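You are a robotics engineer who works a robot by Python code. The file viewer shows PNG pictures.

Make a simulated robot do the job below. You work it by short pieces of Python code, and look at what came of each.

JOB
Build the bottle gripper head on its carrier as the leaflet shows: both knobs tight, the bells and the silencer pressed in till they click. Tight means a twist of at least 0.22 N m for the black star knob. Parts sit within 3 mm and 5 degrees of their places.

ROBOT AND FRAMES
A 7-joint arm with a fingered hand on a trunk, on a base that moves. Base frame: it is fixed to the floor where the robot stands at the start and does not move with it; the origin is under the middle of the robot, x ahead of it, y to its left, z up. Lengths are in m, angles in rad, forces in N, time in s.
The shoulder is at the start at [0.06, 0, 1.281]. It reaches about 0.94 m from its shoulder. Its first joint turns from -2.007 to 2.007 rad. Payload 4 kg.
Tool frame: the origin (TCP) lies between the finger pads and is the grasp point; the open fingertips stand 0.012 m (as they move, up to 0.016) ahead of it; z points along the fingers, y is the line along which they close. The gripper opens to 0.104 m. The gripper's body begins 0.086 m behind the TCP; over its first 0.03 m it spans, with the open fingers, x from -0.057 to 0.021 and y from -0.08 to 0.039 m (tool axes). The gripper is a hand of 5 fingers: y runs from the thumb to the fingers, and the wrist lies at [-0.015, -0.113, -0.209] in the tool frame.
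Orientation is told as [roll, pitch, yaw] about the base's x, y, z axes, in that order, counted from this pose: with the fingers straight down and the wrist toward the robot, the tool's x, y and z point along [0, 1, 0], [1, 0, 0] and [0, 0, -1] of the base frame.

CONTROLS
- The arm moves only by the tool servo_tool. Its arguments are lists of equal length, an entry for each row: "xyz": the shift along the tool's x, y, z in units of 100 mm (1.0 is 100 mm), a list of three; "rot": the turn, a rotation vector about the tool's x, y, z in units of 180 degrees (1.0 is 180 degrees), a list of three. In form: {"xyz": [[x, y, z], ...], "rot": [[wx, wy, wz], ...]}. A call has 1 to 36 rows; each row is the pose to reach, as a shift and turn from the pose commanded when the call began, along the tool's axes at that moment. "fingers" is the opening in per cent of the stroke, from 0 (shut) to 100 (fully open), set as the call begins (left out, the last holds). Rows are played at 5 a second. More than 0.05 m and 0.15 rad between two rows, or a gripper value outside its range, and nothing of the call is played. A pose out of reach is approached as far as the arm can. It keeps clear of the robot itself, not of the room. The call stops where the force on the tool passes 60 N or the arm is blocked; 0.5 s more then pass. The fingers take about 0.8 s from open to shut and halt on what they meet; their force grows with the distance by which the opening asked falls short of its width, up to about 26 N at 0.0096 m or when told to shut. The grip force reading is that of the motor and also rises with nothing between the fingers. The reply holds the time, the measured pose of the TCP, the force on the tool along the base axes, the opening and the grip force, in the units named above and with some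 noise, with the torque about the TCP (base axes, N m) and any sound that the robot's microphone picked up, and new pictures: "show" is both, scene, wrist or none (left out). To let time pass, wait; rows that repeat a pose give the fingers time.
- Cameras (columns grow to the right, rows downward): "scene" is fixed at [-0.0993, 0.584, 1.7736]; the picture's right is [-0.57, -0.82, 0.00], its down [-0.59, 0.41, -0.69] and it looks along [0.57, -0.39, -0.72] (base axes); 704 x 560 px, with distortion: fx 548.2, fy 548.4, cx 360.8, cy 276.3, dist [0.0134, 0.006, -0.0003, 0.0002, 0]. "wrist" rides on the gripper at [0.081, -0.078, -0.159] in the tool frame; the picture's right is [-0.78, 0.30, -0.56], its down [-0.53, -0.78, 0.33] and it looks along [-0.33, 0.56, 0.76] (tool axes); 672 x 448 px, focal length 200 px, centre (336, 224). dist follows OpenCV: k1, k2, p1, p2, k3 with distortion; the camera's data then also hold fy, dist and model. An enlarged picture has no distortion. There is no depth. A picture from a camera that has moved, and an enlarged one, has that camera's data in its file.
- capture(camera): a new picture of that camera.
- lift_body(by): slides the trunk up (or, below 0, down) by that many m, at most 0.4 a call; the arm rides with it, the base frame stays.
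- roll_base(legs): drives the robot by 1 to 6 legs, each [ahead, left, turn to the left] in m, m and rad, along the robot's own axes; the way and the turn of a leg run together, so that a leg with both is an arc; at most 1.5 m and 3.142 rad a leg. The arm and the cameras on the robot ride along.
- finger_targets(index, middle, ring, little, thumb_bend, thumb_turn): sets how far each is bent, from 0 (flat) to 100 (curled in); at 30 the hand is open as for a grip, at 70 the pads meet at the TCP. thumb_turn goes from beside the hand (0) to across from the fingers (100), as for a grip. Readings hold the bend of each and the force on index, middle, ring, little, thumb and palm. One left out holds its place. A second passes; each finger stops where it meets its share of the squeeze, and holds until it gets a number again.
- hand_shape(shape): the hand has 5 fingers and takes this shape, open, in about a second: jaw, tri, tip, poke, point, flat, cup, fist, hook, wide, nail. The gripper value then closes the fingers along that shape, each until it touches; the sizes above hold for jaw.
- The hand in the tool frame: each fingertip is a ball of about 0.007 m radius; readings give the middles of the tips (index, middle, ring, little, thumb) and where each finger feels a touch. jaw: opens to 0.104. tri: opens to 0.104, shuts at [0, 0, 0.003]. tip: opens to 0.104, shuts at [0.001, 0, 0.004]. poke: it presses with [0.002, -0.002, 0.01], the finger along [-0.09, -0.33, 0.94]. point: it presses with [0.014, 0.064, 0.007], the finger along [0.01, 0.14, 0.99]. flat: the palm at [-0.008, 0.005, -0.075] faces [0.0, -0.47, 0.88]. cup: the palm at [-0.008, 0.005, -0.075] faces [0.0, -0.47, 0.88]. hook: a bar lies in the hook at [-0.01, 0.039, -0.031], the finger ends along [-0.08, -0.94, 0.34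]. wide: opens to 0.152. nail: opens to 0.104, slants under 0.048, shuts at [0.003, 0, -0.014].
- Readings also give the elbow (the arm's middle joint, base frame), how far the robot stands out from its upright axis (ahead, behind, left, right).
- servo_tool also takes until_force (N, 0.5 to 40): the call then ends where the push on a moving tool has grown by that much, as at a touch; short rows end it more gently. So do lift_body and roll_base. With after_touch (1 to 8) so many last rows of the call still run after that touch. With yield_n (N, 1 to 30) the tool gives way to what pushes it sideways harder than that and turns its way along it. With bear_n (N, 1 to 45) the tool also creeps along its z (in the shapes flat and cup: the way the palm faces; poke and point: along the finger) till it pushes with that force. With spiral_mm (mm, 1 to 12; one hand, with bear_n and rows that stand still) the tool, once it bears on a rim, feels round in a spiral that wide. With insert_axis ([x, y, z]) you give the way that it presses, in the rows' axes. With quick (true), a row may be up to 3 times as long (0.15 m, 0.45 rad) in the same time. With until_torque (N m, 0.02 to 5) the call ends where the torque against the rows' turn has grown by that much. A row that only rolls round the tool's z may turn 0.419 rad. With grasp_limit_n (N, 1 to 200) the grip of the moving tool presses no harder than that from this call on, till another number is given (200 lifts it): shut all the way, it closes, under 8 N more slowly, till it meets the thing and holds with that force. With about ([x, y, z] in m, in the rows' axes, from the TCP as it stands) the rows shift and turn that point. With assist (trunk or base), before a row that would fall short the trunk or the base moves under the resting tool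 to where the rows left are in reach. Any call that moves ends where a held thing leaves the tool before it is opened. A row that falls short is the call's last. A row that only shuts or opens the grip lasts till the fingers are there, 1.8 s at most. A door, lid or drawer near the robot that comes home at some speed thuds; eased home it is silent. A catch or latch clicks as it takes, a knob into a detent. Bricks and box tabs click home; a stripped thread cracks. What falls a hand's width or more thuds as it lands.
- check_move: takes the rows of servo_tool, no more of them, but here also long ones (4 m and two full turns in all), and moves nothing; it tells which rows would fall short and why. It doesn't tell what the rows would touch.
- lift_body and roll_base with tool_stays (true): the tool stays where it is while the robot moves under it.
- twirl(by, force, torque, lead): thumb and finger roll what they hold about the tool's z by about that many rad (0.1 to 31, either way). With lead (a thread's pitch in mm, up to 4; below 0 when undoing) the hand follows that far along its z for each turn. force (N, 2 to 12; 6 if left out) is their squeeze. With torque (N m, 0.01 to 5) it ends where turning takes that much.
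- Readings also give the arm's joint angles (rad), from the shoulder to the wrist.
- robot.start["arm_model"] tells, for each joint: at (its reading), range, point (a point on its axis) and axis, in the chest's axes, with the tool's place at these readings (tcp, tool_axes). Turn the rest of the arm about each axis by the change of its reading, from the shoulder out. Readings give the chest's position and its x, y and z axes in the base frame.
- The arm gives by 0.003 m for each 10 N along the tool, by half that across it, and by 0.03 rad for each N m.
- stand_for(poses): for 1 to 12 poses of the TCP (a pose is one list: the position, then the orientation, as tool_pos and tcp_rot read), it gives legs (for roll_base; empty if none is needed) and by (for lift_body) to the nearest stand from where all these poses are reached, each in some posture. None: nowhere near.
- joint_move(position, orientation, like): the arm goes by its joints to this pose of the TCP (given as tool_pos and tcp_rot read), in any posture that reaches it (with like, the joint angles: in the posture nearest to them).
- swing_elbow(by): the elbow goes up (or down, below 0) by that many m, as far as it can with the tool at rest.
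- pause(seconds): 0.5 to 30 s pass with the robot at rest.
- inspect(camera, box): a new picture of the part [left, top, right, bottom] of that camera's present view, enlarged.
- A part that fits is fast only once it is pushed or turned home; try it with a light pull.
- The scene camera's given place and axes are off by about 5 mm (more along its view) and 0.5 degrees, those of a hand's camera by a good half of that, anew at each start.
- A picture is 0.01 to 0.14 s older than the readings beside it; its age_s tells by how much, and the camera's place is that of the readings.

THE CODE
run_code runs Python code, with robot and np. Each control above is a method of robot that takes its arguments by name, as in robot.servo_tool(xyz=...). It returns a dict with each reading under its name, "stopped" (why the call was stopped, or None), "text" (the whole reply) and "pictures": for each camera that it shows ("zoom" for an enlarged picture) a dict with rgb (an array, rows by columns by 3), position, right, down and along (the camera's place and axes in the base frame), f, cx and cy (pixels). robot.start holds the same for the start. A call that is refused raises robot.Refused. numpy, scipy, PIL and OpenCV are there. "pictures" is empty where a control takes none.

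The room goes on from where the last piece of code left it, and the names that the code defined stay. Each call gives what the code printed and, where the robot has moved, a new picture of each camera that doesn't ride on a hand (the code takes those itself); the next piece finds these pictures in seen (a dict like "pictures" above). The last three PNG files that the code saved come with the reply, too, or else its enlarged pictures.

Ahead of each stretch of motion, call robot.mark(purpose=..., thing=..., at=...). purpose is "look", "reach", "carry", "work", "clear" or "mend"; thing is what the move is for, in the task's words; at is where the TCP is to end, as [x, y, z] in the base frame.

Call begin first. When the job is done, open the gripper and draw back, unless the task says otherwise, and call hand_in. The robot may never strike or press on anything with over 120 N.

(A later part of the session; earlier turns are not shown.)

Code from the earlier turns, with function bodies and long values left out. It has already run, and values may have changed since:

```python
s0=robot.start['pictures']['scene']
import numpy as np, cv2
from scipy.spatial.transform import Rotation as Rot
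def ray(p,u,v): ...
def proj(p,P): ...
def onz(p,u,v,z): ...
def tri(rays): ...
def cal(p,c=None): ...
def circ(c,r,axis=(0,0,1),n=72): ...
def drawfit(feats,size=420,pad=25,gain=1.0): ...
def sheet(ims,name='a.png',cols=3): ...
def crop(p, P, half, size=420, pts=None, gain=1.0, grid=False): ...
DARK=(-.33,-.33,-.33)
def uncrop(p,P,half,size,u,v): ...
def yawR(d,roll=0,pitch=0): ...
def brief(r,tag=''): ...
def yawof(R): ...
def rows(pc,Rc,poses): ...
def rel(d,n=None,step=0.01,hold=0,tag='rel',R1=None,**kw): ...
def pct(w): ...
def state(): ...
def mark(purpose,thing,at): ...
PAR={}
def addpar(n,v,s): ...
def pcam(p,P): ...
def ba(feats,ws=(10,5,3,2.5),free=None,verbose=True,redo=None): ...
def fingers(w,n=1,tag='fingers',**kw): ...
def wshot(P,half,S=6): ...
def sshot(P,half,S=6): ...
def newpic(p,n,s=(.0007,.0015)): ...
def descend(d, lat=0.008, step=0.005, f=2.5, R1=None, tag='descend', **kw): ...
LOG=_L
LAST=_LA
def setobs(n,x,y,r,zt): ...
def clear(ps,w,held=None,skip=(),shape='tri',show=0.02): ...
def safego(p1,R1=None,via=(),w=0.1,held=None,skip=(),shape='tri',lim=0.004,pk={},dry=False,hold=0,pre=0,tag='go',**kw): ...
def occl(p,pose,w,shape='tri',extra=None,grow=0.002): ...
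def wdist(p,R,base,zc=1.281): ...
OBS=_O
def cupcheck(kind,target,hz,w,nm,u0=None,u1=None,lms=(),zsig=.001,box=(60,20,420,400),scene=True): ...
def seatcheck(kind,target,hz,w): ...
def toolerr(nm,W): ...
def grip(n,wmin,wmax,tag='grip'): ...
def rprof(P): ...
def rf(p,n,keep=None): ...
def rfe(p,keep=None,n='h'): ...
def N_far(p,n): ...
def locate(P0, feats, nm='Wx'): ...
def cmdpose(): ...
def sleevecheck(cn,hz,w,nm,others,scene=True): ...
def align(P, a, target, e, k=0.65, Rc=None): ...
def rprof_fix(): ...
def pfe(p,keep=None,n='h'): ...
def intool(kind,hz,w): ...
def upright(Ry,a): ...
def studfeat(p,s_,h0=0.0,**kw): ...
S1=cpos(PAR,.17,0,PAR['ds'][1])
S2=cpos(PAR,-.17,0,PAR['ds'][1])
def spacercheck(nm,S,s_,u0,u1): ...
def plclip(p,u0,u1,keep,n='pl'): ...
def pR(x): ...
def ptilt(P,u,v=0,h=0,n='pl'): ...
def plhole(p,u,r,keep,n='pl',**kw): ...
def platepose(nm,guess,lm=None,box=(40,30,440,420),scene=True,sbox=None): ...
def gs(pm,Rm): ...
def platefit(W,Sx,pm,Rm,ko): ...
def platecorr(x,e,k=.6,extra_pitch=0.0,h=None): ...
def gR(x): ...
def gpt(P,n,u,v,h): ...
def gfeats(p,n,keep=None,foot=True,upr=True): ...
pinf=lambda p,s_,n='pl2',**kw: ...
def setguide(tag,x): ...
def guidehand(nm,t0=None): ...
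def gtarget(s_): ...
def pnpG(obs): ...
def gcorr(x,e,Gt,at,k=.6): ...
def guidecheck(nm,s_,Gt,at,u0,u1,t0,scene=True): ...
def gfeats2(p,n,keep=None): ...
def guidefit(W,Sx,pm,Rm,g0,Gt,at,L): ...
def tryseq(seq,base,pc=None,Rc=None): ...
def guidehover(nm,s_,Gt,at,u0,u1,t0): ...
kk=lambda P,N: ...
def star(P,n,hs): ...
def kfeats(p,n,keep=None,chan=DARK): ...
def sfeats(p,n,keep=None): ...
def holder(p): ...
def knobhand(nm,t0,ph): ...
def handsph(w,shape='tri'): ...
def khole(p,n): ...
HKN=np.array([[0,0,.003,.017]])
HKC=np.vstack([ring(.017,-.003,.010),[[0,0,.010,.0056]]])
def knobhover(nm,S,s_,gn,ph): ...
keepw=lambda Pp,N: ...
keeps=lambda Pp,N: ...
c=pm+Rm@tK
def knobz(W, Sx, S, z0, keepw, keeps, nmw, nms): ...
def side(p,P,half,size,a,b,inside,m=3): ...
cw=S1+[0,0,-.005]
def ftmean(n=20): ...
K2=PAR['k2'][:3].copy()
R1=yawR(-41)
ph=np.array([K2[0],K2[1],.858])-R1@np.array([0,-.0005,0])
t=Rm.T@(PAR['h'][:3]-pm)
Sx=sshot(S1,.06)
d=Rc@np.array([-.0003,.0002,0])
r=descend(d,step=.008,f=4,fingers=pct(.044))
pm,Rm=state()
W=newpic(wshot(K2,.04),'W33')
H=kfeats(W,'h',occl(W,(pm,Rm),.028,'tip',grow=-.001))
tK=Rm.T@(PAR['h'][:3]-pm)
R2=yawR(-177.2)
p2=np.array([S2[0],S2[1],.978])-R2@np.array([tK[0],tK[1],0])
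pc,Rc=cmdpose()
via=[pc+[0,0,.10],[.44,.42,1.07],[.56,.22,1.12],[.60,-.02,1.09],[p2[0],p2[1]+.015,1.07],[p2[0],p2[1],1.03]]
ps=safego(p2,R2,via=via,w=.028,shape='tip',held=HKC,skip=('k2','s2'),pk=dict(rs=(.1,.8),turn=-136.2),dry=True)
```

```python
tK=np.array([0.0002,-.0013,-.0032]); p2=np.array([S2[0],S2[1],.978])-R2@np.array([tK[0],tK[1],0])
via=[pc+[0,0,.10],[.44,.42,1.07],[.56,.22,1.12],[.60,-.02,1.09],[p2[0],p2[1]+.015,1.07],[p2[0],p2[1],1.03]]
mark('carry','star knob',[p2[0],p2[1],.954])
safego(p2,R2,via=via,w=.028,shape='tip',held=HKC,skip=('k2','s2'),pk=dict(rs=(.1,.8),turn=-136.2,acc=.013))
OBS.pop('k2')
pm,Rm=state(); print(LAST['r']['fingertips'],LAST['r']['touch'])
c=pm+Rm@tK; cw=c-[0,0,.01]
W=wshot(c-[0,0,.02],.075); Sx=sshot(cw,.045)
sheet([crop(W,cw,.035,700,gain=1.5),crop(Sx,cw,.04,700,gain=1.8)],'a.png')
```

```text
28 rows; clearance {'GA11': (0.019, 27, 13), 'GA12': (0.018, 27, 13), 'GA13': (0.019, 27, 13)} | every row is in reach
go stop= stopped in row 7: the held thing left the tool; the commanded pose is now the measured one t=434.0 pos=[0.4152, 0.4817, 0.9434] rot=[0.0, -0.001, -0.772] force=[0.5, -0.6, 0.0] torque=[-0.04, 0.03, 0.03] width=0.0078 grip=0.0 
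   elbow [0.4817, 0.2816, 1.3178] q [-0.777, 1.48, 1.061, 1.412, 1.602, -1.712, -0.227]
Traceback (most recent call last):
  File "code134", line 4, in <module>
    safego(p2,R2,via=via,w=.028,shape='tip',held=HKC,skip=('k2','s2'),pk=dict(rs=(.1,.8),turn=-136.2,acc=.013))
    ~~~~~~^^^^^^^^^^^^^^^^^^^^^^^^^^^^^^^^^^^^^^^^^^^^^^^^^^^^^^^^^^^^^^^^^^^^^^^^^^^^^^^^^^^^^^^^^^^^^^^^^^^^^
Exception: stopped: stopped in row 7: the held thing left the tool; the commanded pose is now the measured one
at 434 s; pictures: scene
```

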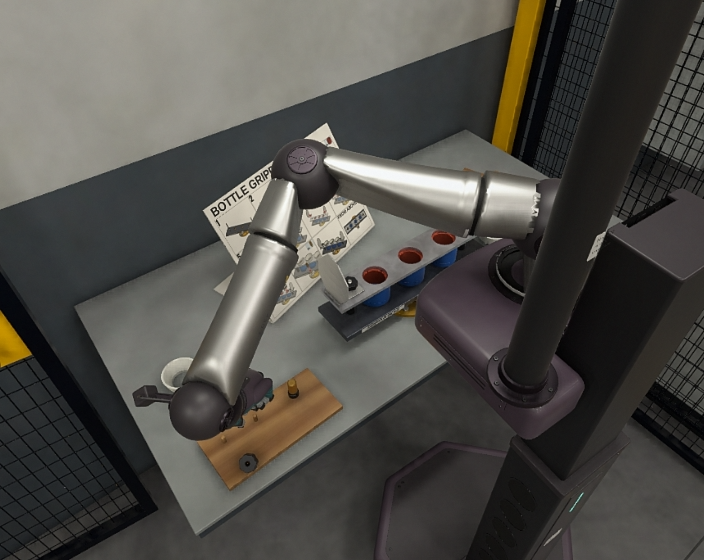

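```python
print(LAST['r']['text'])
pm,Rm=state()
Sk=sshot(K2+[-.01,.01,-.005],.05); W=wshot(K2+[-.01,.01,-.005],.06)
sheet([crop(W,K2+[-.01,.01,-.005],.05,700,gain=1.5),crop(Sk,K2+[-.01,.01,-.005],.045,700,gain=1.8,pts=star(PAR,'k2',[(0,0)]))],'a.png')
```

```text
t: 434.0
tool_pos: [0.4152, 0.4817, 0.9434]
tcp_rot: [0.0, -0.001, -0.772]
force: [0.5, -0.6, 0.0]
wrist_torque: [-0.04, 0.03, 0.03]
gripper_width: 0.0078
finger_force: 0.0
shape: tip
bend: [68.0, 93.0, 95.0, 96.0, 65.0, 100.0]
finger forces: [0.0, 0.0, 0.0, 0.1, 0.1, 0.0]
fingertips: [[0.001, 0.0088, 0.0043], [-0.0082, -0.0045, -0.0472], [-0.0248, -0.0072, -0.0562], [-0.035, -0.0081, -0.0615], [-0.0003, -0.014, 0.0027]]
joint angles: [-0.777, 1.48, 1.061, 1.412, 1.602, -1.712, -0.227]
elbow: [0.4817, 0.2816, 1.3178]
joints allow a turn about the tool's z of: [4.014, -5.585]
trunk travel left (down, up): [-0.864, 0.126]
robot x, y, heading: [0.1747, 0.0442, -0.005]
stands out: [0.391, 0.276, 0.578, 0.276]
chest position: [0.1727, 0.043, 1.2862]
chest axes: [[1.0, -0.0047, -0.0008], [0.0047, 1.0, -0.0032], [0.0008, 0.0032, 1.0]]
stopped in row 7: the held thing left the tool; the commanded pose is now the measured one
cmd [0.4146 0.4808 0.9415] [  0.3    0.08 -43.85] meas [0.4151 0.4822 0.9433] [  0.    -0.07 -44.15] q [-0.777, 1.48, 1.061, 1.412, 1.602, -1.712, -0.227]
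at 434 s; pictures: scene, a.png
```

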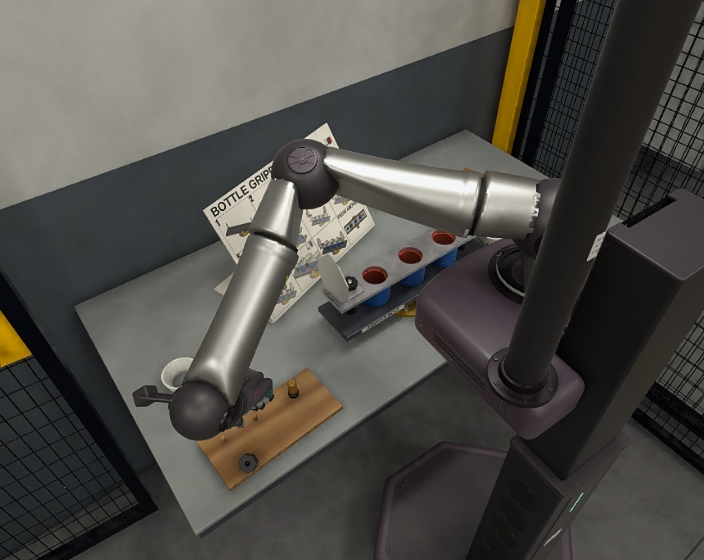

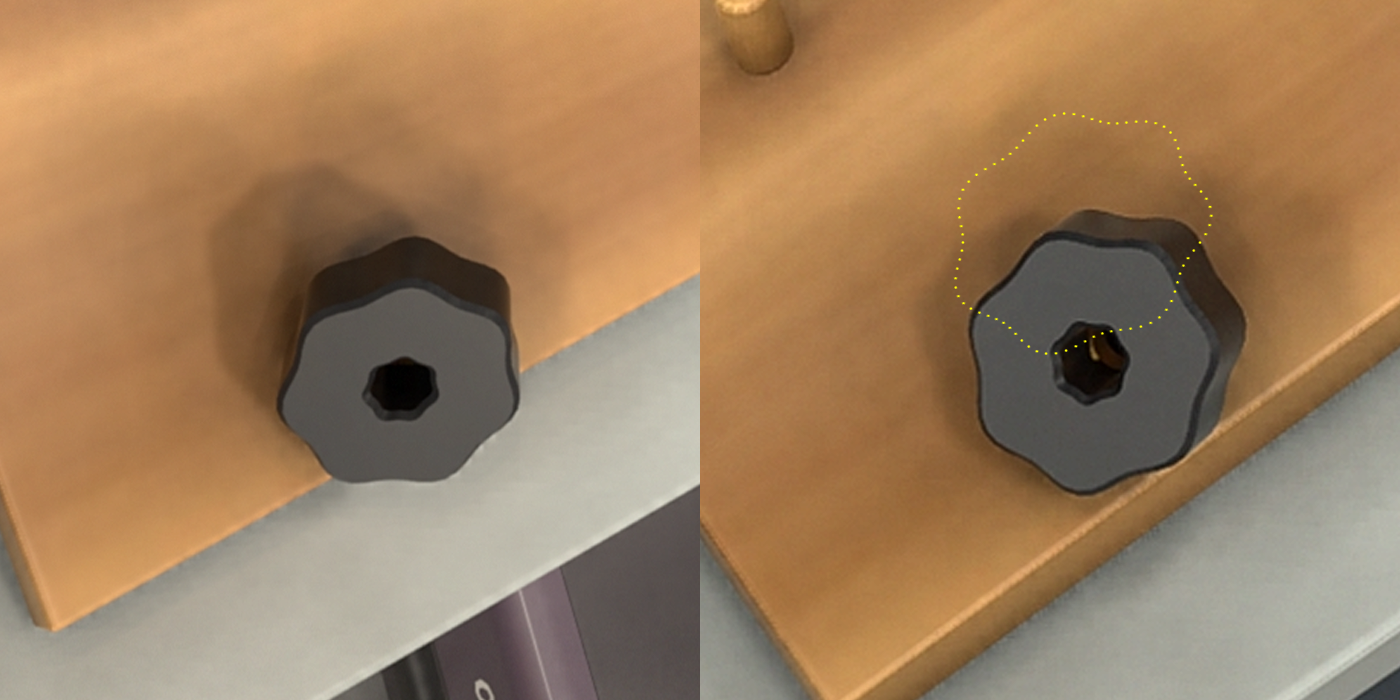

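```python
from scipy.optimize import least_squares
C0=K2+[-.01,.01,-.005]
lw=np.array([uncrop(W,C0,.05,700,*q) for q in [(412,284),(506,316),(519,400),(455,478),(336,478),(279,405),(308,320)]])
ls=np.array([uncrop(Sk,C0,.045,700,q[0]-700,q[1]) for q in [(1056,233),(1160,250),(1217,350),(1189,450),(1086,493),(987,435),(970,318)]])
hw=uncrop(W,C0,.05,700,401,389); hs=uncrop(Sk,C0,.045,700,390,362)
P,res=tri([ray(cal(W),*hw),ray(cal(Sk),*hs)]); print(P,res)
def kR(x): return Rot.from_rotvec([x[3],x[4],0]).as_matrix()@Rot.from_rotvec([0,0,x[5]]).as_matrix()
tt=-np.arange(7)*2*np.pi/7; LB=np.c_[.0166*np.cos(tt),.0166*np.sin(tt),np.full(7,-.0003)]
out=[]
for sh in range(7):
    for ph in np.arange(0,6.28,.8):
        f=lambda x:np.r_[(proj(cal(W),x[:3]+LB@kR(x).T)-lw).ravel()*1.0,(proj(cal(Sk),x[:3]+LB@kR(x).T)-np.roll(ls,sh,0)).ravel()]
        s=least_squares(f,np.r_[P,0,-.5,ph]); out.append((s.cost,sh,s.x))
out.sort(key=lambda o:o[0]); print([(round(o[0],1),o[1]) for o in out[::8]]); x=out[0][2]; print(x,'axis',kR(x)[:,2],'tilt',np.degrees(np.arccos(kR(x)[2,2])))
def kpts(x,hs=((.0005,0),(0,-.0122))):
    t=np.arange(84)*2*np.pi/84; return np.vstack([x[:3]+np.c_[(.0159+.001*np.cos(7*t)-e)*np.cos(t),(.0159+.001*np.cos(7*t)-e)*np.sin(t),np.full(84,h)]@kR(x).T for e,h in hs])
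print('lowest',kpts(x,((0,-.0128),))[:,2].min(),'bottom centre',x[:3]-kR(x)[:,2]*.02, 'peg',K2)
sheet([crop(W,C0,.05,700,gain=1.5,pts=kpts(x)),crop(Sk,C0,.045,700,gain=1.8,pts=kpts(x))],'a.png'); xk=x.copy()
```

```text
[0.3889 0.5047 0.833 ] [0.000288659144256962, 0.0002886591442568584]
[(np.float64(81.0), 0), (np.float64(3398.8), 6), (np.float64(4569.0), 1), (np.float64(12531.6), 5), (np.float64(16015.6), 2), (np.float64(23442.0), 4), (np.float64(27902.5), 3)]
[ 0.3892  0.504   0.8322 -0.4876 -0.5091  6.0186] axis [-0.468   0.4482  0.7616] tilt 40.39117665957985
lowest 0.81148973113926 bottom centre [0.3986 0.4951 0.8169] peg [0.4063 0.498  0.8321]
at 434 s; pictures: a.png
```

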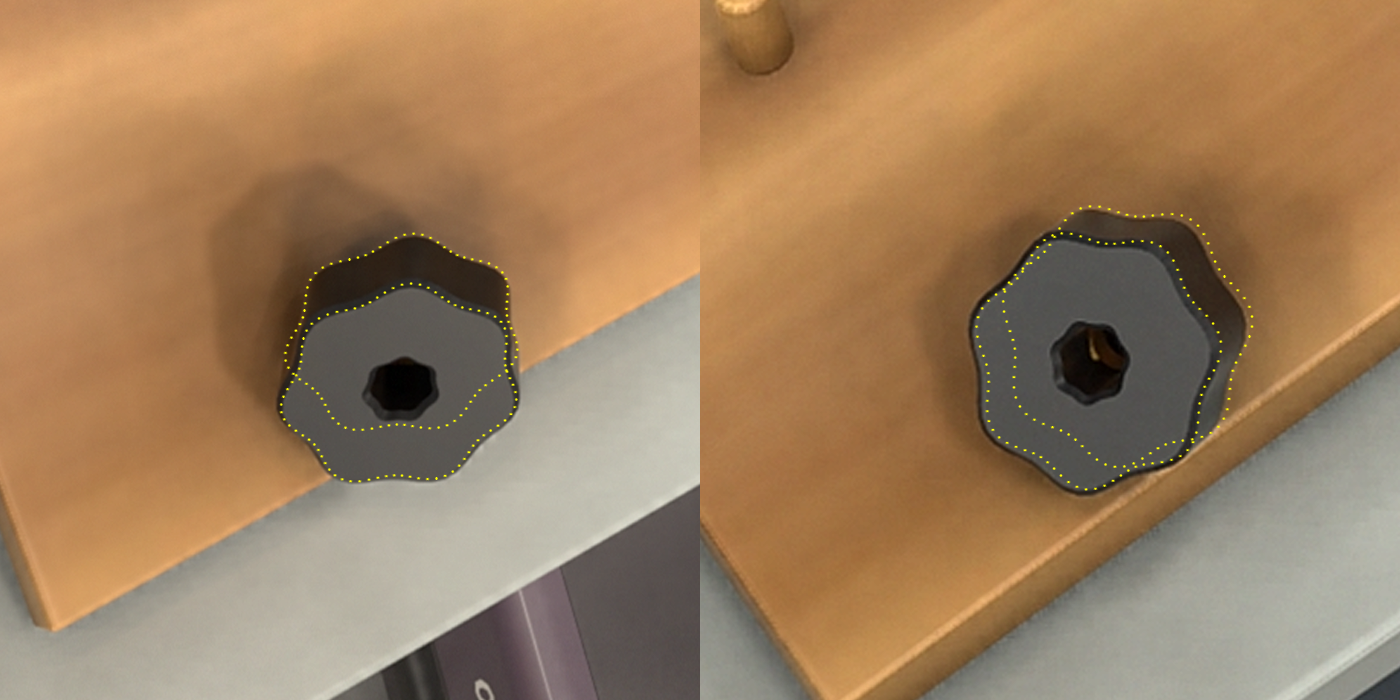

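```python
def star2(P,n,hs):
    x=P[n]; R_,a,th=P['dk']; t=np.arange(84)*2*np.pi/84
    return np.vstack([x[:3]+np.c_[(R_-a+a*np.cos(7*t)-e)*np.cos(t),(R_-a+a*np.cos(7*t)-e)*np.sin(t),np.full(84,h)]@kR(x).T for e,h in hs])
def kfeats2(p,n,keep=None,chan=DARK):
    f=lambda P:star2(P,n,[(.0007,0),(0,-.0007),(0,-P['dk'][2]+.0007),(.0007,-P['dk'][2])])
    def kp(Pp,N):
        lob=np.vstack([star2(PAR,n,[(0,h)])[np.r_[0:84:12,1:84:12,11:84:12]] for h in np.linspace(-.0005,-PAR['dk'][2]+.0005,12)])
        uv=proj(pcam(p,PAR),lob); m=np.linalg.norm(Pp[:,None]-uv[None],axis=2).min(1)<3.0
        return m if keep is None else m&keep(Pp,N)
    return [dict(p=p,nm='knob',f=f,dep=[n,'dk'],chan=chan,thr=2,keep=kp,step=2)]
W=newpic(W,'W34',s=(.001,.002)); Sk=newpic(Sk,'S34',s=(.0002,.0002))
xk[5]-=2*np.pi*(xk[5]>3); addpar('k2',xk,[.002,.002,.002,.05,.05,.05]); F=kfeats2(W,'k2')+kfeats2(Sk,'k2'); ba(F,ws=(8,5,3,3),free=['k2','W34'])
xk=PAR['k2'].copy(); ak=kR(xk)[:,2]; Rt=Rot.from_rotvec([xk[3],xk[4],0]).as_matrix(); psi=np.degrees(xk[5])+51.43
Rg=Rt@yawR(psi); print('axis',ak,'tilt',np.degrees(np.arccos(ak[2])),'psi',psi,'lowest',star2(PAR,'k2',[(0.0007,-.0128)])[:,2].min())
pg=xk[:3]-ak*.003; phv=pg+ak*.032
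Sp=handsph(.048); print('lowest of hand',np.sort((pg+Sp[:,:3]@Rg.T)[:,2]-Sp[:,3])[:5],'wd',wdist(pg,Rg,(.174,.04,0)))
setobs('k2',xk[0],xk[1],.02,.843)
ps=safego(phv,Rg,via=[phv+ak*.05],w=.05,shape='tri',pk=dict(rs=(0,.8)),dry=True)
print(np.array([[*p,yawof(R)] for p,R in ps]).round(3))
sheet(drawfit(F,600,30,1.8),'a.png')
```

```text
k2 [ 0.3887  0.5051  0.833  -0.5031 -0.5056 -0.283 ] +- [ 0.42  0.11  0.8  10.33 10.07  6.81]
W34 [-0.0004  0.0003 -0.0001 -0.0005 -0.0004  0.0001] +- [0.64 0.5  0.74 1.77 1.78 1.95]
W34/knob 103/107:0.19; S34/knob 78/79:0.12
axis [-0.4638  0.4615  0.7562] tilt 40.867446574221276 psi 35.21809410030217 lowest 0.8126992837082727
lowest of hand [0.8169 0.8174 0.8271 0.8289 0.829 ] wd 0.5655209336906443
15 rows; clearance {'k2': (0.011, 14, 10)} | every row is in reach
[[  0.413   0.482   0.94  -42.587]
 [  0.409   0.486   0.937 -38.792]
 [  0.404   0.492   0.932 -32.597]
 [  0.399   0.496   0.928 -25.83 ]
 [  0.395   0.5     0.924 -19.029]
 [  0.391   0.504   0.92  -12.194]
 [  0.387   0.507   0.916  -5.325]
 [  0.384   0.511   0.912   1.577]
 [  0.38    0.514   0.907   8.514]
 [  0.377   0.517   0.902  15.485]
 [  0.374   0.52    0.896  22.49 ]
 [  0.371   0.523   0.889  29.528]
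 [  0.369   0.525   0.879  36.03 ]
 [  0.372   0.522   0.862  37.606]
 [  0.375   0.518   0.855  37.606]]
at 434 s; pictures: scene, a.png
```

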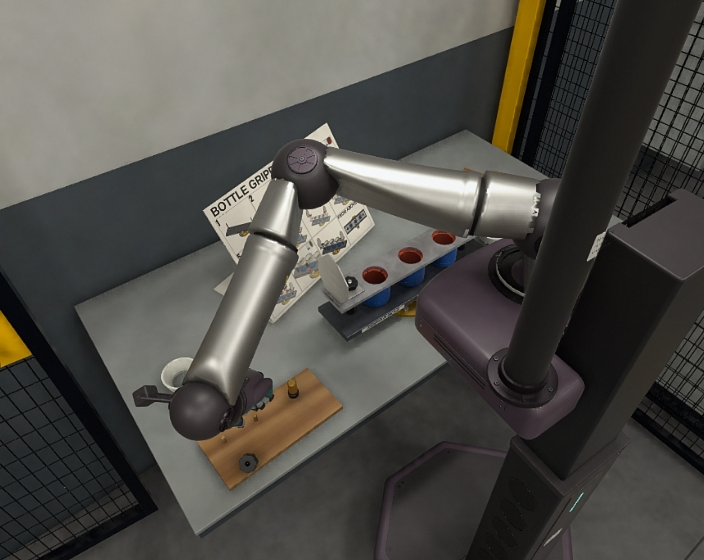

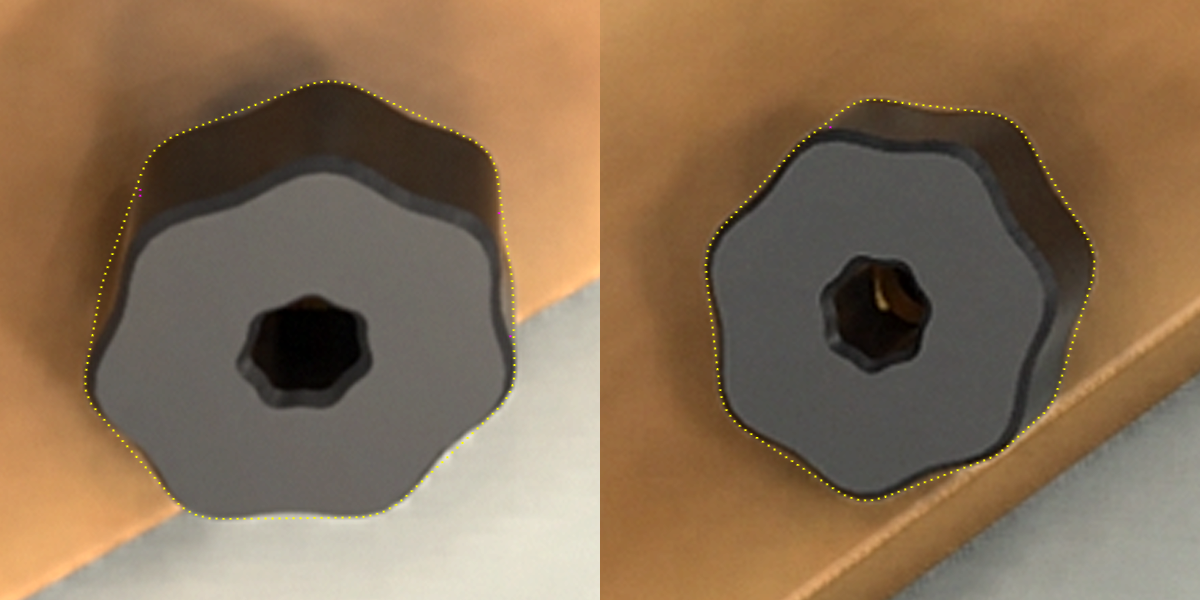

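```python
mark('mend','star knob',pg)
brief(robot.hand_shape(shape='tri'),'shape')
safego(phv,Rg,via=[phv+ak*.05],w=.06,shape='tri',pk=dict(rs=(0,.8)),fingers=pct(.048))
pm,Rm=state(); print(LAST['r']['fingertips'])
W=newpic(wshot(xk[:3],.05),'W35')
addpar('h',xk,[.004,.004,.004,.01,.01,.02]); H=kfeats2(W,'h',occl(W,(pm,Rm),.048,'tri',grow=0)); ba(H,ws=(16,9,5,3),free=['h'])
t=Rm.T@(PAR['h'][:3]-pm); pc,Rc=LOG[-1][3:5]; print('in tool',t,'by cmd',Rc.T@(xk[:3]-pc))
sheet(drawfit(H,600,120,1.6),'a.png')
```

```text
shape stop=  t=435.0 pos=[0.4146, 0.4806, 0.9407] rot=[0.003, 0.003, -0.769] force=[-0.2, -0.1, -0.6] torque=[0.0, 0.02, 0.04] width=0.0985 grip=0.0 
15 rows; clearance {'k2': (0.015, 14, 10)} | every row is in reach
go stop=  t=438.6 pos=[0.3755, 0.5187, 0.8561] rot=[-0.71, -0.113, 0.663] force=[0.4, 0.3, 0.6] torque=[-0.02, 0.0, -0.03] width=0.047 grip=0.0 
   elbow [0.3631, 0.3601, 1.2615] q [-1.185, 1.614, 0.735, 1.265, 1.192, -1.6, -1.384]
cmd [0.3752 0.5185 0.8549] [-40.44  -6.46  37.61] meas [0.3743 0.5189 0.8544] [-40.72  -6.6   37.87] q [-1.185, 1.614, 0.735, 1.265, 1.192, -1.6, -1.384]
[[0.0094, 0.031, 0.0037], [-0.0093, 0.0312, 0.0045], [-0.0256, -0.0065, -0.0552], [-0.035, -0.0081, -0.0615], [0.0004, -0.0324, 0.0031]]
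h [ 0.3881  0.5047  0.8315 -0.5017 -0.4974 -0.2811] +- [0.26 0.14 0.15 6.63 8.52 8.5 ]
W35/knob 88/104:0.24
in tool [ 0.0001 -0.0004  0.0303] by cmd [-0.     0.     0.029]
at 439 s; pictures: scene, a.png
```

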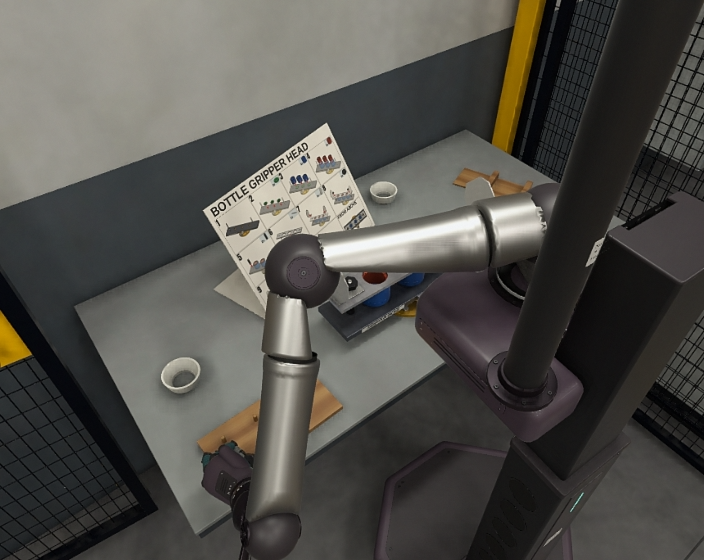

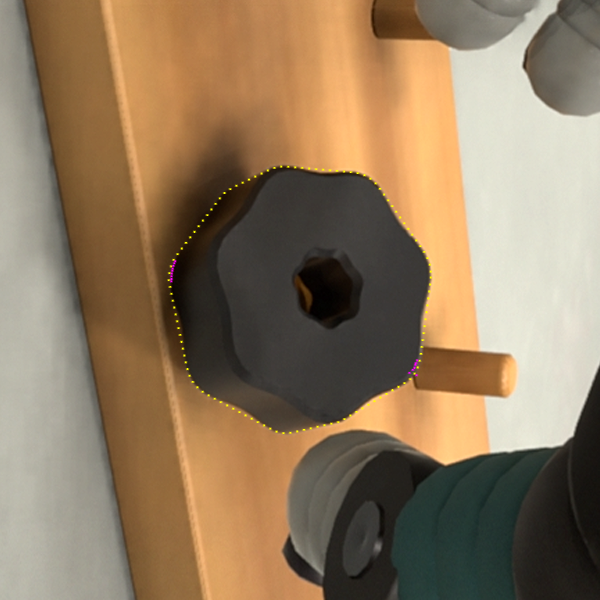

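```python
sc=cal(dict(s0,cam='scene'))
for i,uv in enumerate([(223.5,441),(255.5,420)]):
    P=onz(sc,*uv,.814); print(P); setobs('peg%d'%i,P[0],P[1],.005,.83)
d=Rc@np.array([0,-.0003,.0333])
cl=clear([(pc,Rc),(pc+d,Rc)],.046,skip=('k2',)); print(cl)
assert all(v[0]>.004 for v in cl.values())
r=rel(d,step=.007,until_force=3,fingers=pct(.044),tag='in')
assert not r['stopped']
r=grip(8,.018,.036)
pm,Rm=state(); W=newpic(wshot(xk[:3],.04),'W36')
addpar('h',[*(pm+Rm@[0,0,-.003]),*xk[3:]],[.002,.002,.002,.05,.05,.05]); H=kfeats2(W,'h',occl(W,(pm,Rm),.028,'tri',grow=-.001)); ba(H,ws=(10,6,4,3),free=['h'])
tK=Rm.T@(PAR['h'][:3]-pm); print('in tool',tK,Rm.T@kR(PAR['h'])[:,2])
sheet(drawfit(H,600,60,1.6),'a.png')
```

```text
[0.4654 0.5202 0.814 ]
[0.4706 0.4501 0.814 ]
{}
in stop=  t=440.5 pos=[0.3894, 0.5013, 0.8305] rot=[-0.709, -0.113, 0.66] force=[0.0, 0.3, -0.3] torque=[-0.01, -0.01, -0.03] width=0.0435 grip=0.0 
grip stop=  t=442.2 pos=[0.3893, 0.5014, 0.8301] rot=[-0.709, -0.113, 0.66] force=[0.4, -0.4, 1.1] torque=[0.02, 0.02, -0.01] width=0.0244 grip=6.6 {'mean force': [0.14, 0.01, 0.79]}
   tips [[0.0091, 0.0178, 0.0036], [-0.0094, 0.0188, 0.0036], [-0.025, -0.0068, -0.061], [-0.0353, -0.008, -0.067], [-0.0003, -0.0236, 0.0041]] [4.0, 2.4, 0.0, 0.1, 6.5, 0.0]
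   touch [[0.0083, 0.0133, 0.0038], [-0.0056, 0.0138, 0.0039], None, None, [0.0007, -0.0174, 0.003]]
cmd [0.3904 0.5028 0.8297] [-40.44  -6.46  37.61] meas [0.3902 0.5028 0.8288] [-40.62  -6.61  37.76] q [-1.161, 1.655, 0.698, 1.274, 1.159, -1.566, -1.346]
h [ 0.3868  0.5039  0.8332 -0.4579 -0.4542 -0.2522] +- [ 0.78  0.37  0.41 10.38 18.98 13.09]
W36/knob 48/49:0.38
in tool [-0.0008 -0.0015 -0.0054] [-0.0695  0.0192 -0.9974]
at 442 s; pictures: scene, a.png
```

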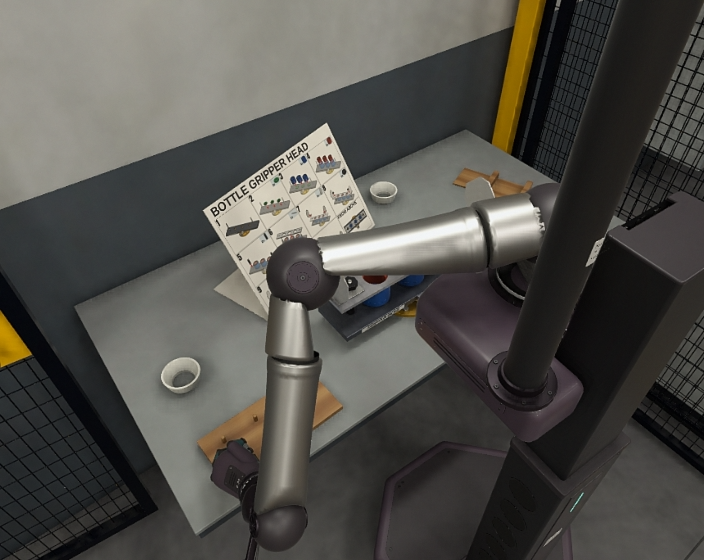

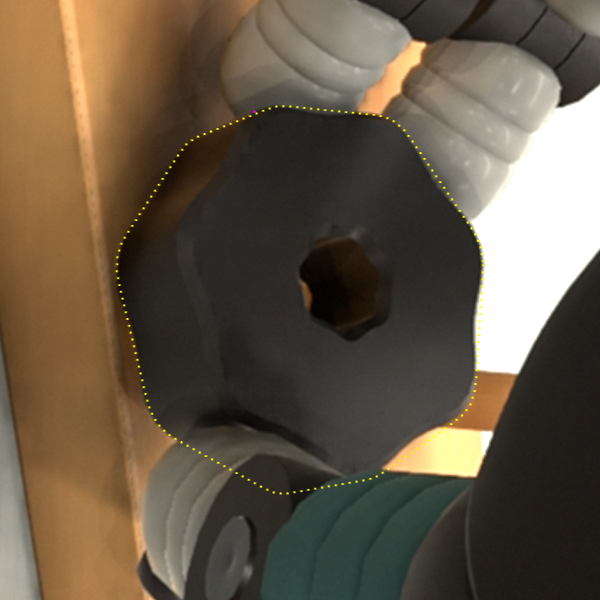

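```python
OBS.pop('k2',None); pc,Rc=cmdpose()
mark('carry','star knob',[S2[0],S2[1],.954])
safego([.405,.49,.89],yawR(5),via=[pc+[0,0,.03]],w=.028,shape='tri',held=HKC,pk=dict(rs=(.15,1),acc=.01),lim=.002)
pm,Rm=state(); r=LAST['r']; print(r['fingertips'],r['finger forces'],r['touch'])
c=pm+Rm@tK; W=newpic(wshot(c,.04),'W37')
addpar('h',[*c,0,0,np.radians(yawof(Rm))],[.002,.002,.001,.07,.07,.05]); H=kfeats2(W,'h',occl(W,(pm,Rm),.028,'tri',grow=-.001)); ba(H,ws=(10,6,4,3),free=['h'])
tK=Rm.T@(PAR['h'][:3]-pm); aK=Rm.T@kR(PAR['h'])[:,2]; print('in tool',tK,aK)
sheet(drawfit(H,600,60,1.6),'a.png')
```

```text
12 rows; clearance {} | every row is in reach
go stop=  t=445.1 pos=[0.4056, 0.4908, 0.8898] rot=[0.002, -0.001, 0.086] force=[0.3, -0.2, -0.4] torque=[0.03, 0.0, 0.0] width=0.024 grip=7.7 
   elbow [0.4921, 0.2702, 1.3139] q [-0.737, 1.468, 0.916, 1.688, 1.127, -1.391, -0.648]
cmd [0.4051 0.4902 0.8899] [ 0.02 -0.01  5.  ] meas [0.4045 0.4908 0.89  ] [ 0.01 -0.06  4.73] q [-0.737, 1.468, 0.916, 1.688, 1.127, -1.391, -0.648]
[[0.0088, 0.0175, 0.0055], [-0.0094, 0.0188, 0.0036], [-0.0255, -0.0053, -0.0652], [-0.037, -0.0053, -0.0699], [-0.0007, -0.022, 0.0025]] [5.0, 2.5, 0.0, 0.0, 7.6, 0.1] [[0.0076, 0.0143, 0.0045], [-0.0057, 0.0142, 0.0042], None, None, [0.0016, -0.0173, 0.0026]]
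h [0.4037 0.4907 0.8947 0.0209 0.0298 0.0954] +- [ 0.27  0.21  0.65  9.59 16.06  8.66]
W37/knob 49/50:0.14
in tool [-0.0001 -0.0009 -0.0047] [-0.0231  0.0289 -0.9993]
at 445 s; pictures: scene, a.png
```

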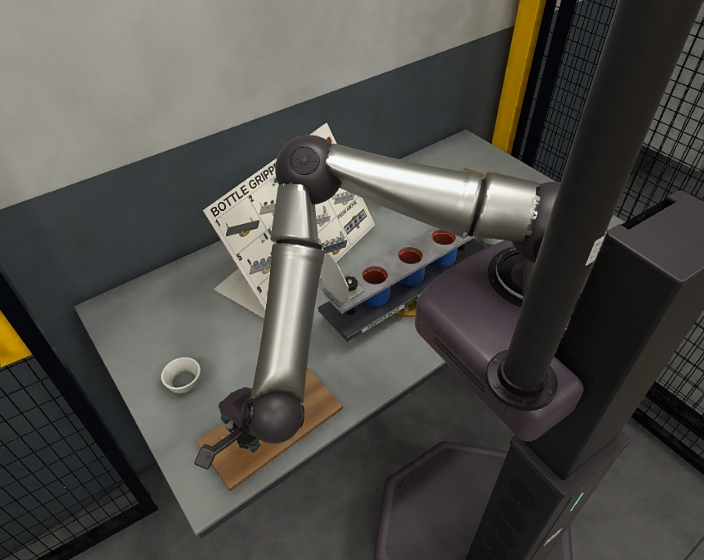

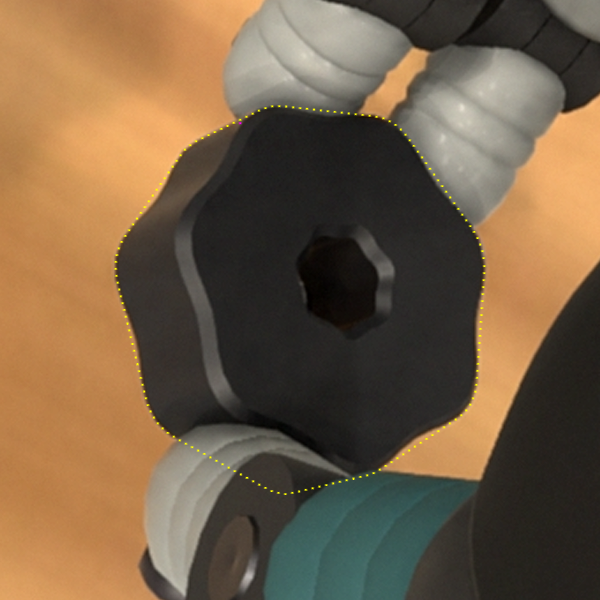

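```python
bK=tK-aK*.02; print(bK)
p2=np.array([S2[0],S2[1],.9765])-R2@np.array([bK[0],bK[1],0]); pc,Rc=cmdpose()
via=[pc+[0.005,-.01,.08],[.45,.41,1.08],[.56,.22,1.12],[.60,-.02,1.09],[p2[0],p2[1]+.015,1.07],[p2[0],p2[1],1.03]]
safego(p2,R2,via=via,w=.028,shape='tri',held=HKC,skip=('s2',),pk=dict(rs=(0,.82),turn=-182.2,acc=.015))
pm,Rm=state(); r=LAST['r']; print(r['fingertips'],r['finger forces'],r['touch'])
c=pm+Rm@tK; cw=c-[0,0,.01]
W=wshot(c-[0,0,.02],.075); Sx=sshot(cw,.045)
sheet([crop(W,cw,.05,700,gain=1.5),crop(Sx,cw,.04,700,gain=1.8)],'a.png')
```

```text
[ 0.0004 -0.0014  0.0153]
30 rows; clearance {'GA11': (0.02, 29, 13), 'GA12': (0.018, 29, 13), 'GA13': (0.019, 29, 13)} | every row is in reach
go stop=  t=452.4 pos=[0.5821, -0.1785, 0.9751] rot=[-0.001, 0.0, -3.088] force=[-0.3, -0.1, -0.3] torque=[-0.02, -0.01, 0.03] width=0.024 grip=8.4 
   elbow [0.4389, -0.2027, 1.423] q [0.857, 1.143, 0.689, 1.518, 2.311, -1.463, 0.096]
cmd [ 0.5814 -0.1779  0.9769] [   0.03   -0.   -177.19] meas [ 0.5819 -0.1769  0.9755] [  -0.18   -0.01 -176.97] q [0.857, 1.143, 0.689, 1.518, 2.311, -1.463, 0.096]
[[0.0088, 0.0175, 0.0055], [-0.0094, 0.0188, 0.0036], [-0.0255, -0.0053, -0.0652], [-0.037, -0.0053, -0.0699], [-0.0007, -0.022, 0.0025]] [5.2, 2.4, 0.1, 0.0, 7.4, 0.0] [[0.0073, 0.014, 0.0056], [-0.006, 0.0141, 0.0039], None, None, [0.0011, -0.0164, 0.0031]]
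at 452 s; pictures: scene, a.png
```

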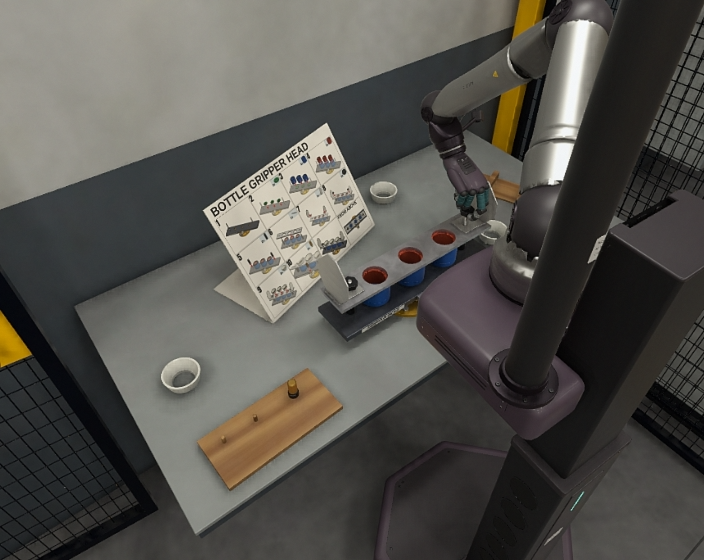

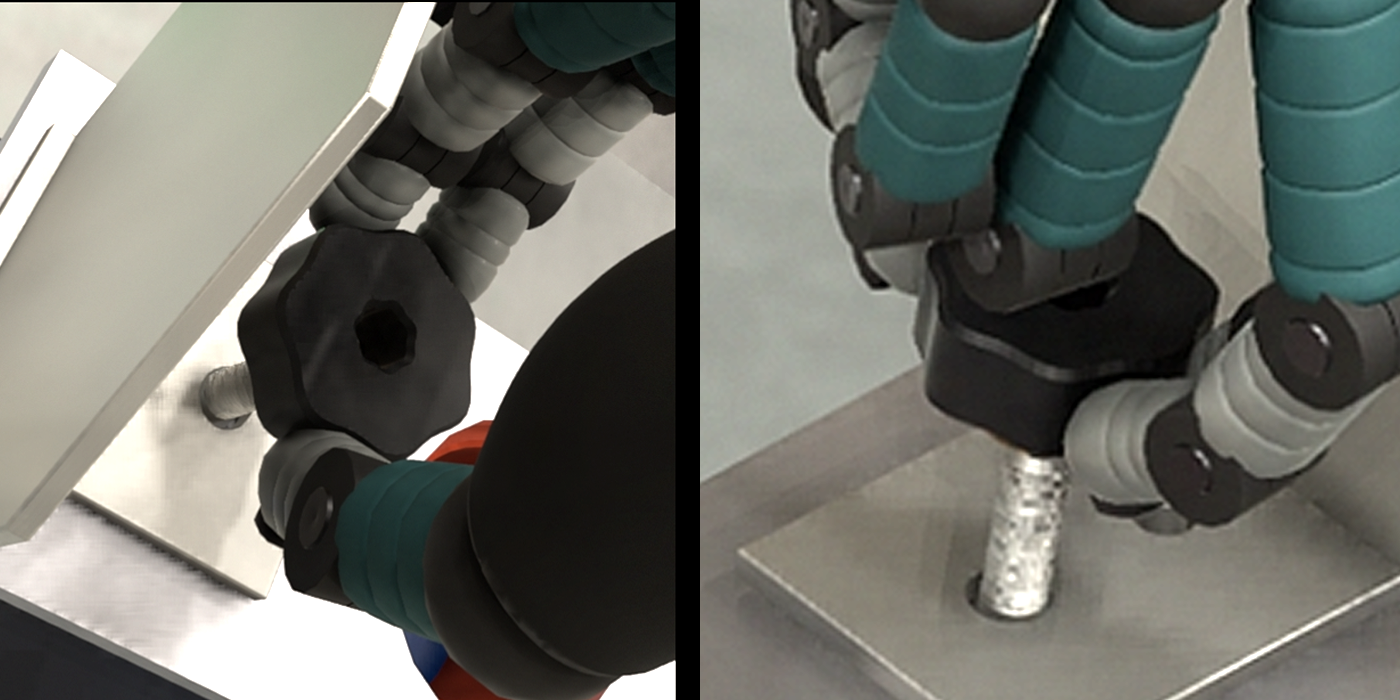

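```python
W=newpic(W,'W38',s=(.0015,.002)); Sx=newpic(Sx,'S38',s=(.0005,.0003))
ko=occl(W,(pm,Rm),.028,'tri',grow=-.001); kk=occl(W,(pm,Rm),.028,'tri',extra=HKN,grow=.003)
upr=side(W,cw,.05,700,(385,110),(30,540),(400,340),6)
L=gfeats2(W,'GA',kk); L=[L[0],L[1],studfeat(W,-1,.076,keep=lambda P,N:kk(P,N)&upr(P,N),chan=None,thr=2)]
ba(L,ws=(14,8,4,3),free=['W38'])
addpar('K',[*c,0,0,np.radians(yawof(Rm))],[.003,.003,.0007,.05,.05,.05]); F=kfeats2(W,'K',lambda P,N:ko(P,N)&upr(P,N)); ba(F,ws=(14,8,4,3),free=['K']); x=PAR['K'].copy()
print('wrist: bottom-stud',x[:3]-kR(x)[:,2]*.02-S2,x[3:5]); print('lag',toolerr('W38',W))
pts=np.vstack([star2(PAR,'K',[(.0005,0),(0,-.0122)]),circ(S2-[0,0,.01],.004),circ(x[:3]-kR(x)[:,2]*.02,.0065)])
sheet(drawfit(F+L[2:],700,90,1.5)+[crop(Sx,cw,.04,700,gain=1.8,pts=pts)],'a.png')
```

```text
W38 [ 0.0003 -0.0013 -0.0007 -0.0015 -0.0013  0.0031] +- [0.18 0.16 0.35 0.49 0.73 1.17]
W38/foot 54/56:0.17; W38/upr 31/54:0.13; W38/stud 16/26:0.64
K [ 0.5822 -0.1777  0.9802 -0.0113 -0.0093 -3.0701] +- [ 0.21  0.17  0.52  9.58 14.28  8.78]
W38/knob 52/52:0.12
wrist: bottom-stud [-0.0005  0.0004  0.0051] [-0.0113 -0.0093]
lag [ 0.0002  0.0001 -0.0006]
at 452 s; pictures: a.png
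```

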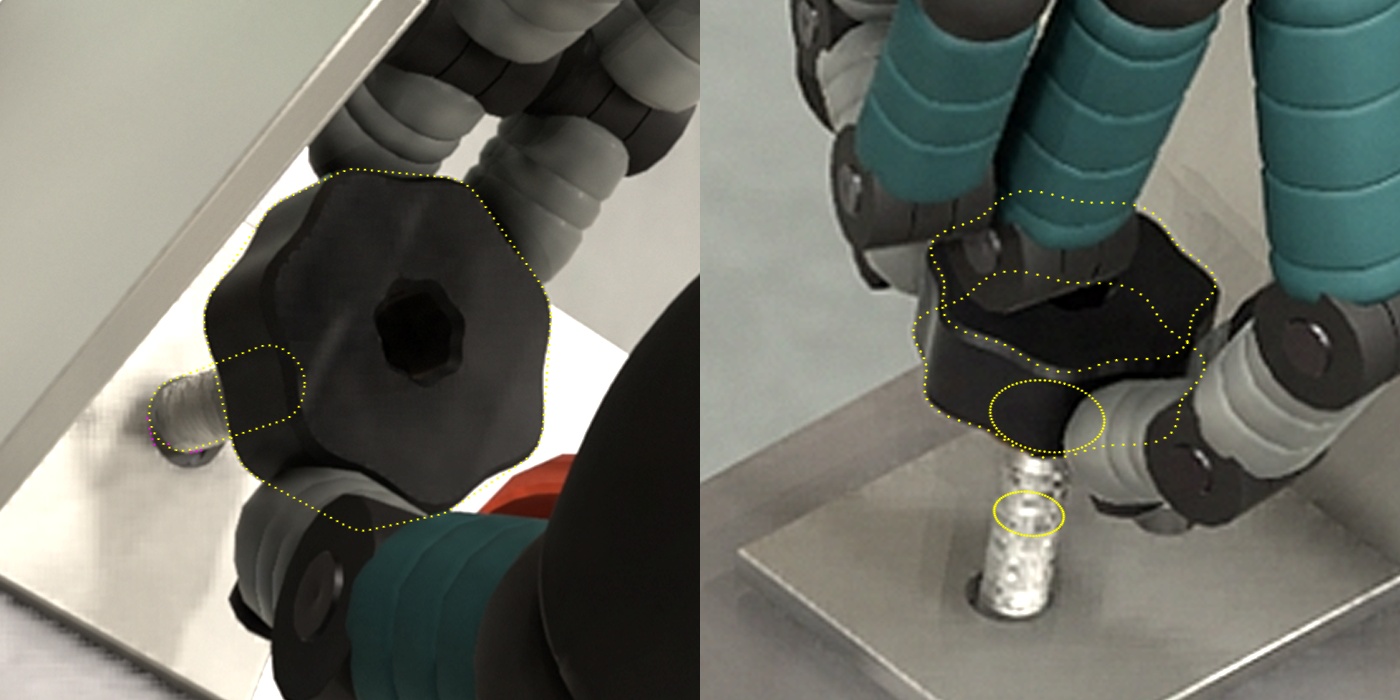

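```python
r=descend([.0005,-.0003,-.027],lat=.004,step=.003,f=2.0)
pm,Rm=state(); print(r['fingertips'],r['touch'])
cw=S2+[0,0,-.005]
W=wshot(cw,.04); Sx=sshot(cw,.045)
sheet([crop(W,cw,.035,700,gain=1.5),crop(Sx,cw,.04,700,gain=1.8)],'a.png')
```

```text
descend stop= stopped in row 10: the force on the tool changed by as much as was asked; the commanded po t=455.2 pos=[0.582, -0.1791, 0.9527] rot=[-0.001, 0.0, -3.088] force=[-0.6, 1.0, 0.0] torque=[0.0, 0.03, -0.01] width=0.0243 grip=8.3 
cmd [ 0.5819 -0.1783  0.9519] [   0.01   -0.   -177.2 ] meas [ 0.5831 -0.1774  0.9518] [  -0.14    0.09 -176.96] q [0.843, 1.194, 0.668, 1.494, 2.292, -1.435, 0.103]
[[0.0088, 0.0175, 0.0055], [-0.0094, 0.0188, 0.0036], [-0.0255, -0.0053, -0.0652], [-0.037, -0.0053, -0.0699], [-0.0007, -0.022, 0.0025]] [[0.0076, 0.0141, 0.0049], [-0.0058, 0.0138, 0.0037], None, None, [0.0011, -0.0159, 0.002]]
at 455 s; pictures: scene, a.png
```

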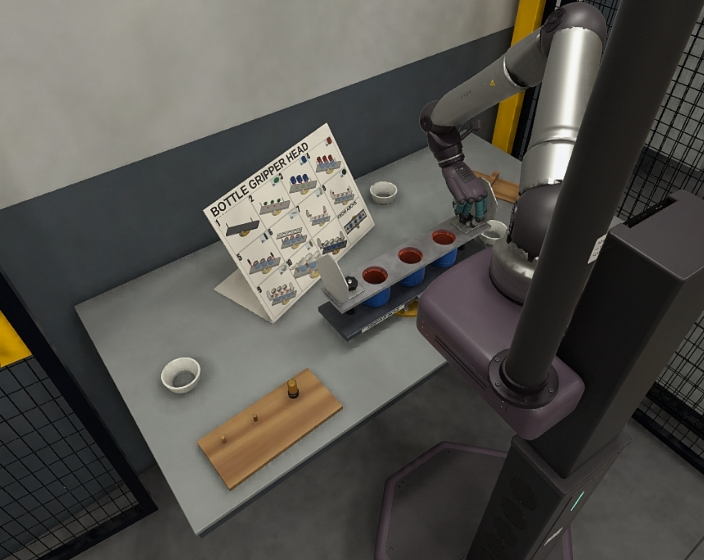

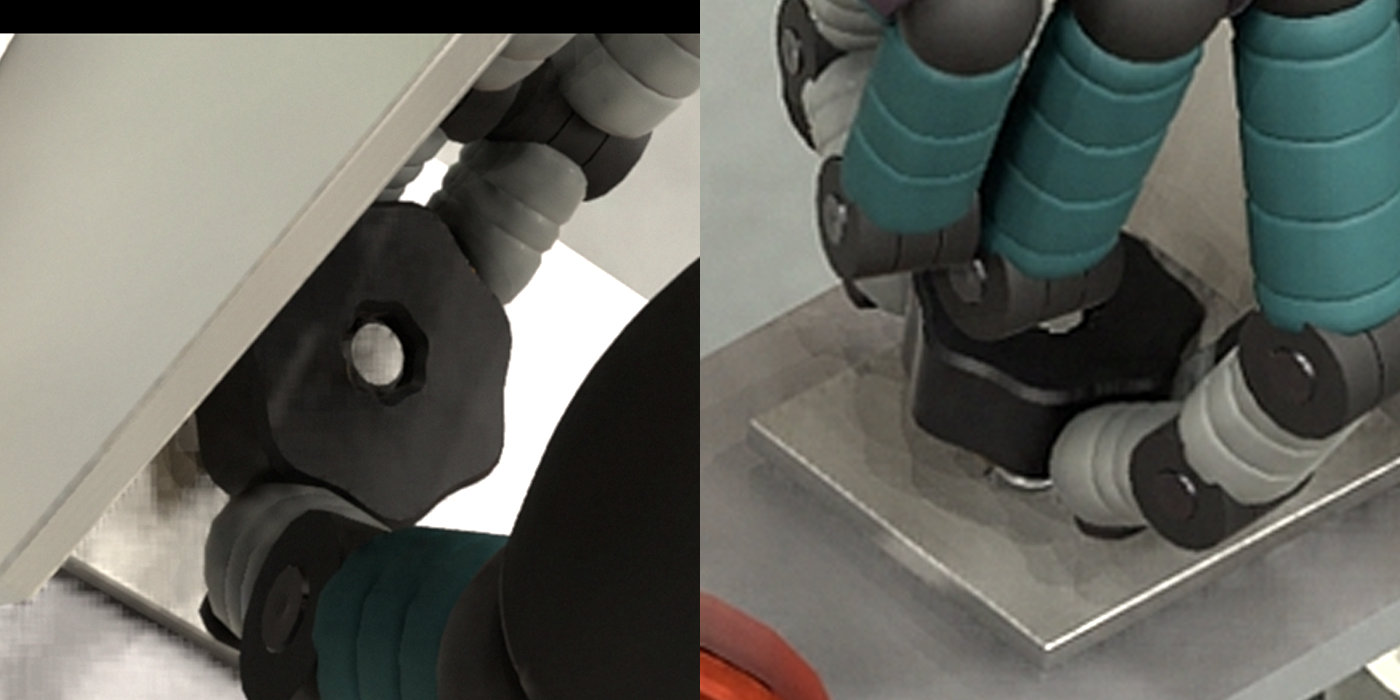

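```python
pc,Rc=cmdpose()
mark('reach','star knob',[pc[0],pc[1],.9544])
ps=[(pc,Rc),(pc,Rc),(pc+[0,0,.008],Rc),(pc+[0,0,.022],Rc),(pc+[0,0,.028],Rc)]
r=brief(robot.servo_tool(**rows(pc,Rc,ps),fingers=pct(.055)),'up')
r=brief(robot.hand_shape(shape='tip'),'shape'); print(r['fingertips'])
pc2,_=cmdpose()
ps=[(pc2+(np.array([pc[0],pc[1],.9544])-pc2)*u,Rc) for u in (.15,.45,.8,1)]
r=brief(robot.servo_tool(**rows(pc2,Rc,ps),fingers=pct(.048)),'down'); print(r['fingertips'],r['finger forces'])
pm,Rm=state()
W=wshot(cw,.04); Sx=sshot(cw,.045)
sheet([crop(W,cw,.035,700,gain=1.5),crop(Sx,cw,.04,700,gain=1.8)],'a.png')
```

```text
up stop=  t=457.7 pos=[0.5817, -0.1771, 0.9811] rot=[-0.001, 0.0, -3.088] force=[0.1, 0.7, -0.1] torque=[-0.02, -0.01, -0.01] width=0.0557 grip=0.1 
shape stop=  t=458.6 pos=[0.5819, -0.1772, 0.9813] rot=[-0.001, 0.0, -3.088] force=[0.5, 0.6, -1.0] torque=[0.03, -0.01, -0.05] width=0.0973 grip=0.1 
[[-0.0004, 0.0575, 0.0021], [-0.0094, -0.004, -0.0419], [-0.0248, -0.0077, -0.0543], [-0.0357, -0.0086, -0.0618], [-0.0006, -0.0591, 0.0027]]
down stop=  t=460.7 pos=[0.5817, -0.1786, 0.9556] rot=[-0.001, 0.0, -3.088] force=[1.1, 0.1, 0.2] torque=[-0.01, -0.01, 0.03] width=0.046 grip=0.0 
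[[0.0006, 0.0271, 0.005], [-0.0092, -0.0038, -0.0477], [-0.0252, -0.0073, -0.0567], [-0.0355, -0.0087, -0.0618], [-0.0003, -0.0312, 0.0024]] [0.1, 0.0, 0.0, 0.0, 0.0, 0.0]
cmd [ 0.5819 -0.1784  0.9544] [   0.02    0.03 -177.2 ] meas [ 0.5812 -0.1777  0.9568] [  -0.15    0.03 -176.97] q [0.846, 1.185, 0.67, 1.501, 2.293, -1.435, 0.101]
at 461 s; pictures: scene, a.png
```

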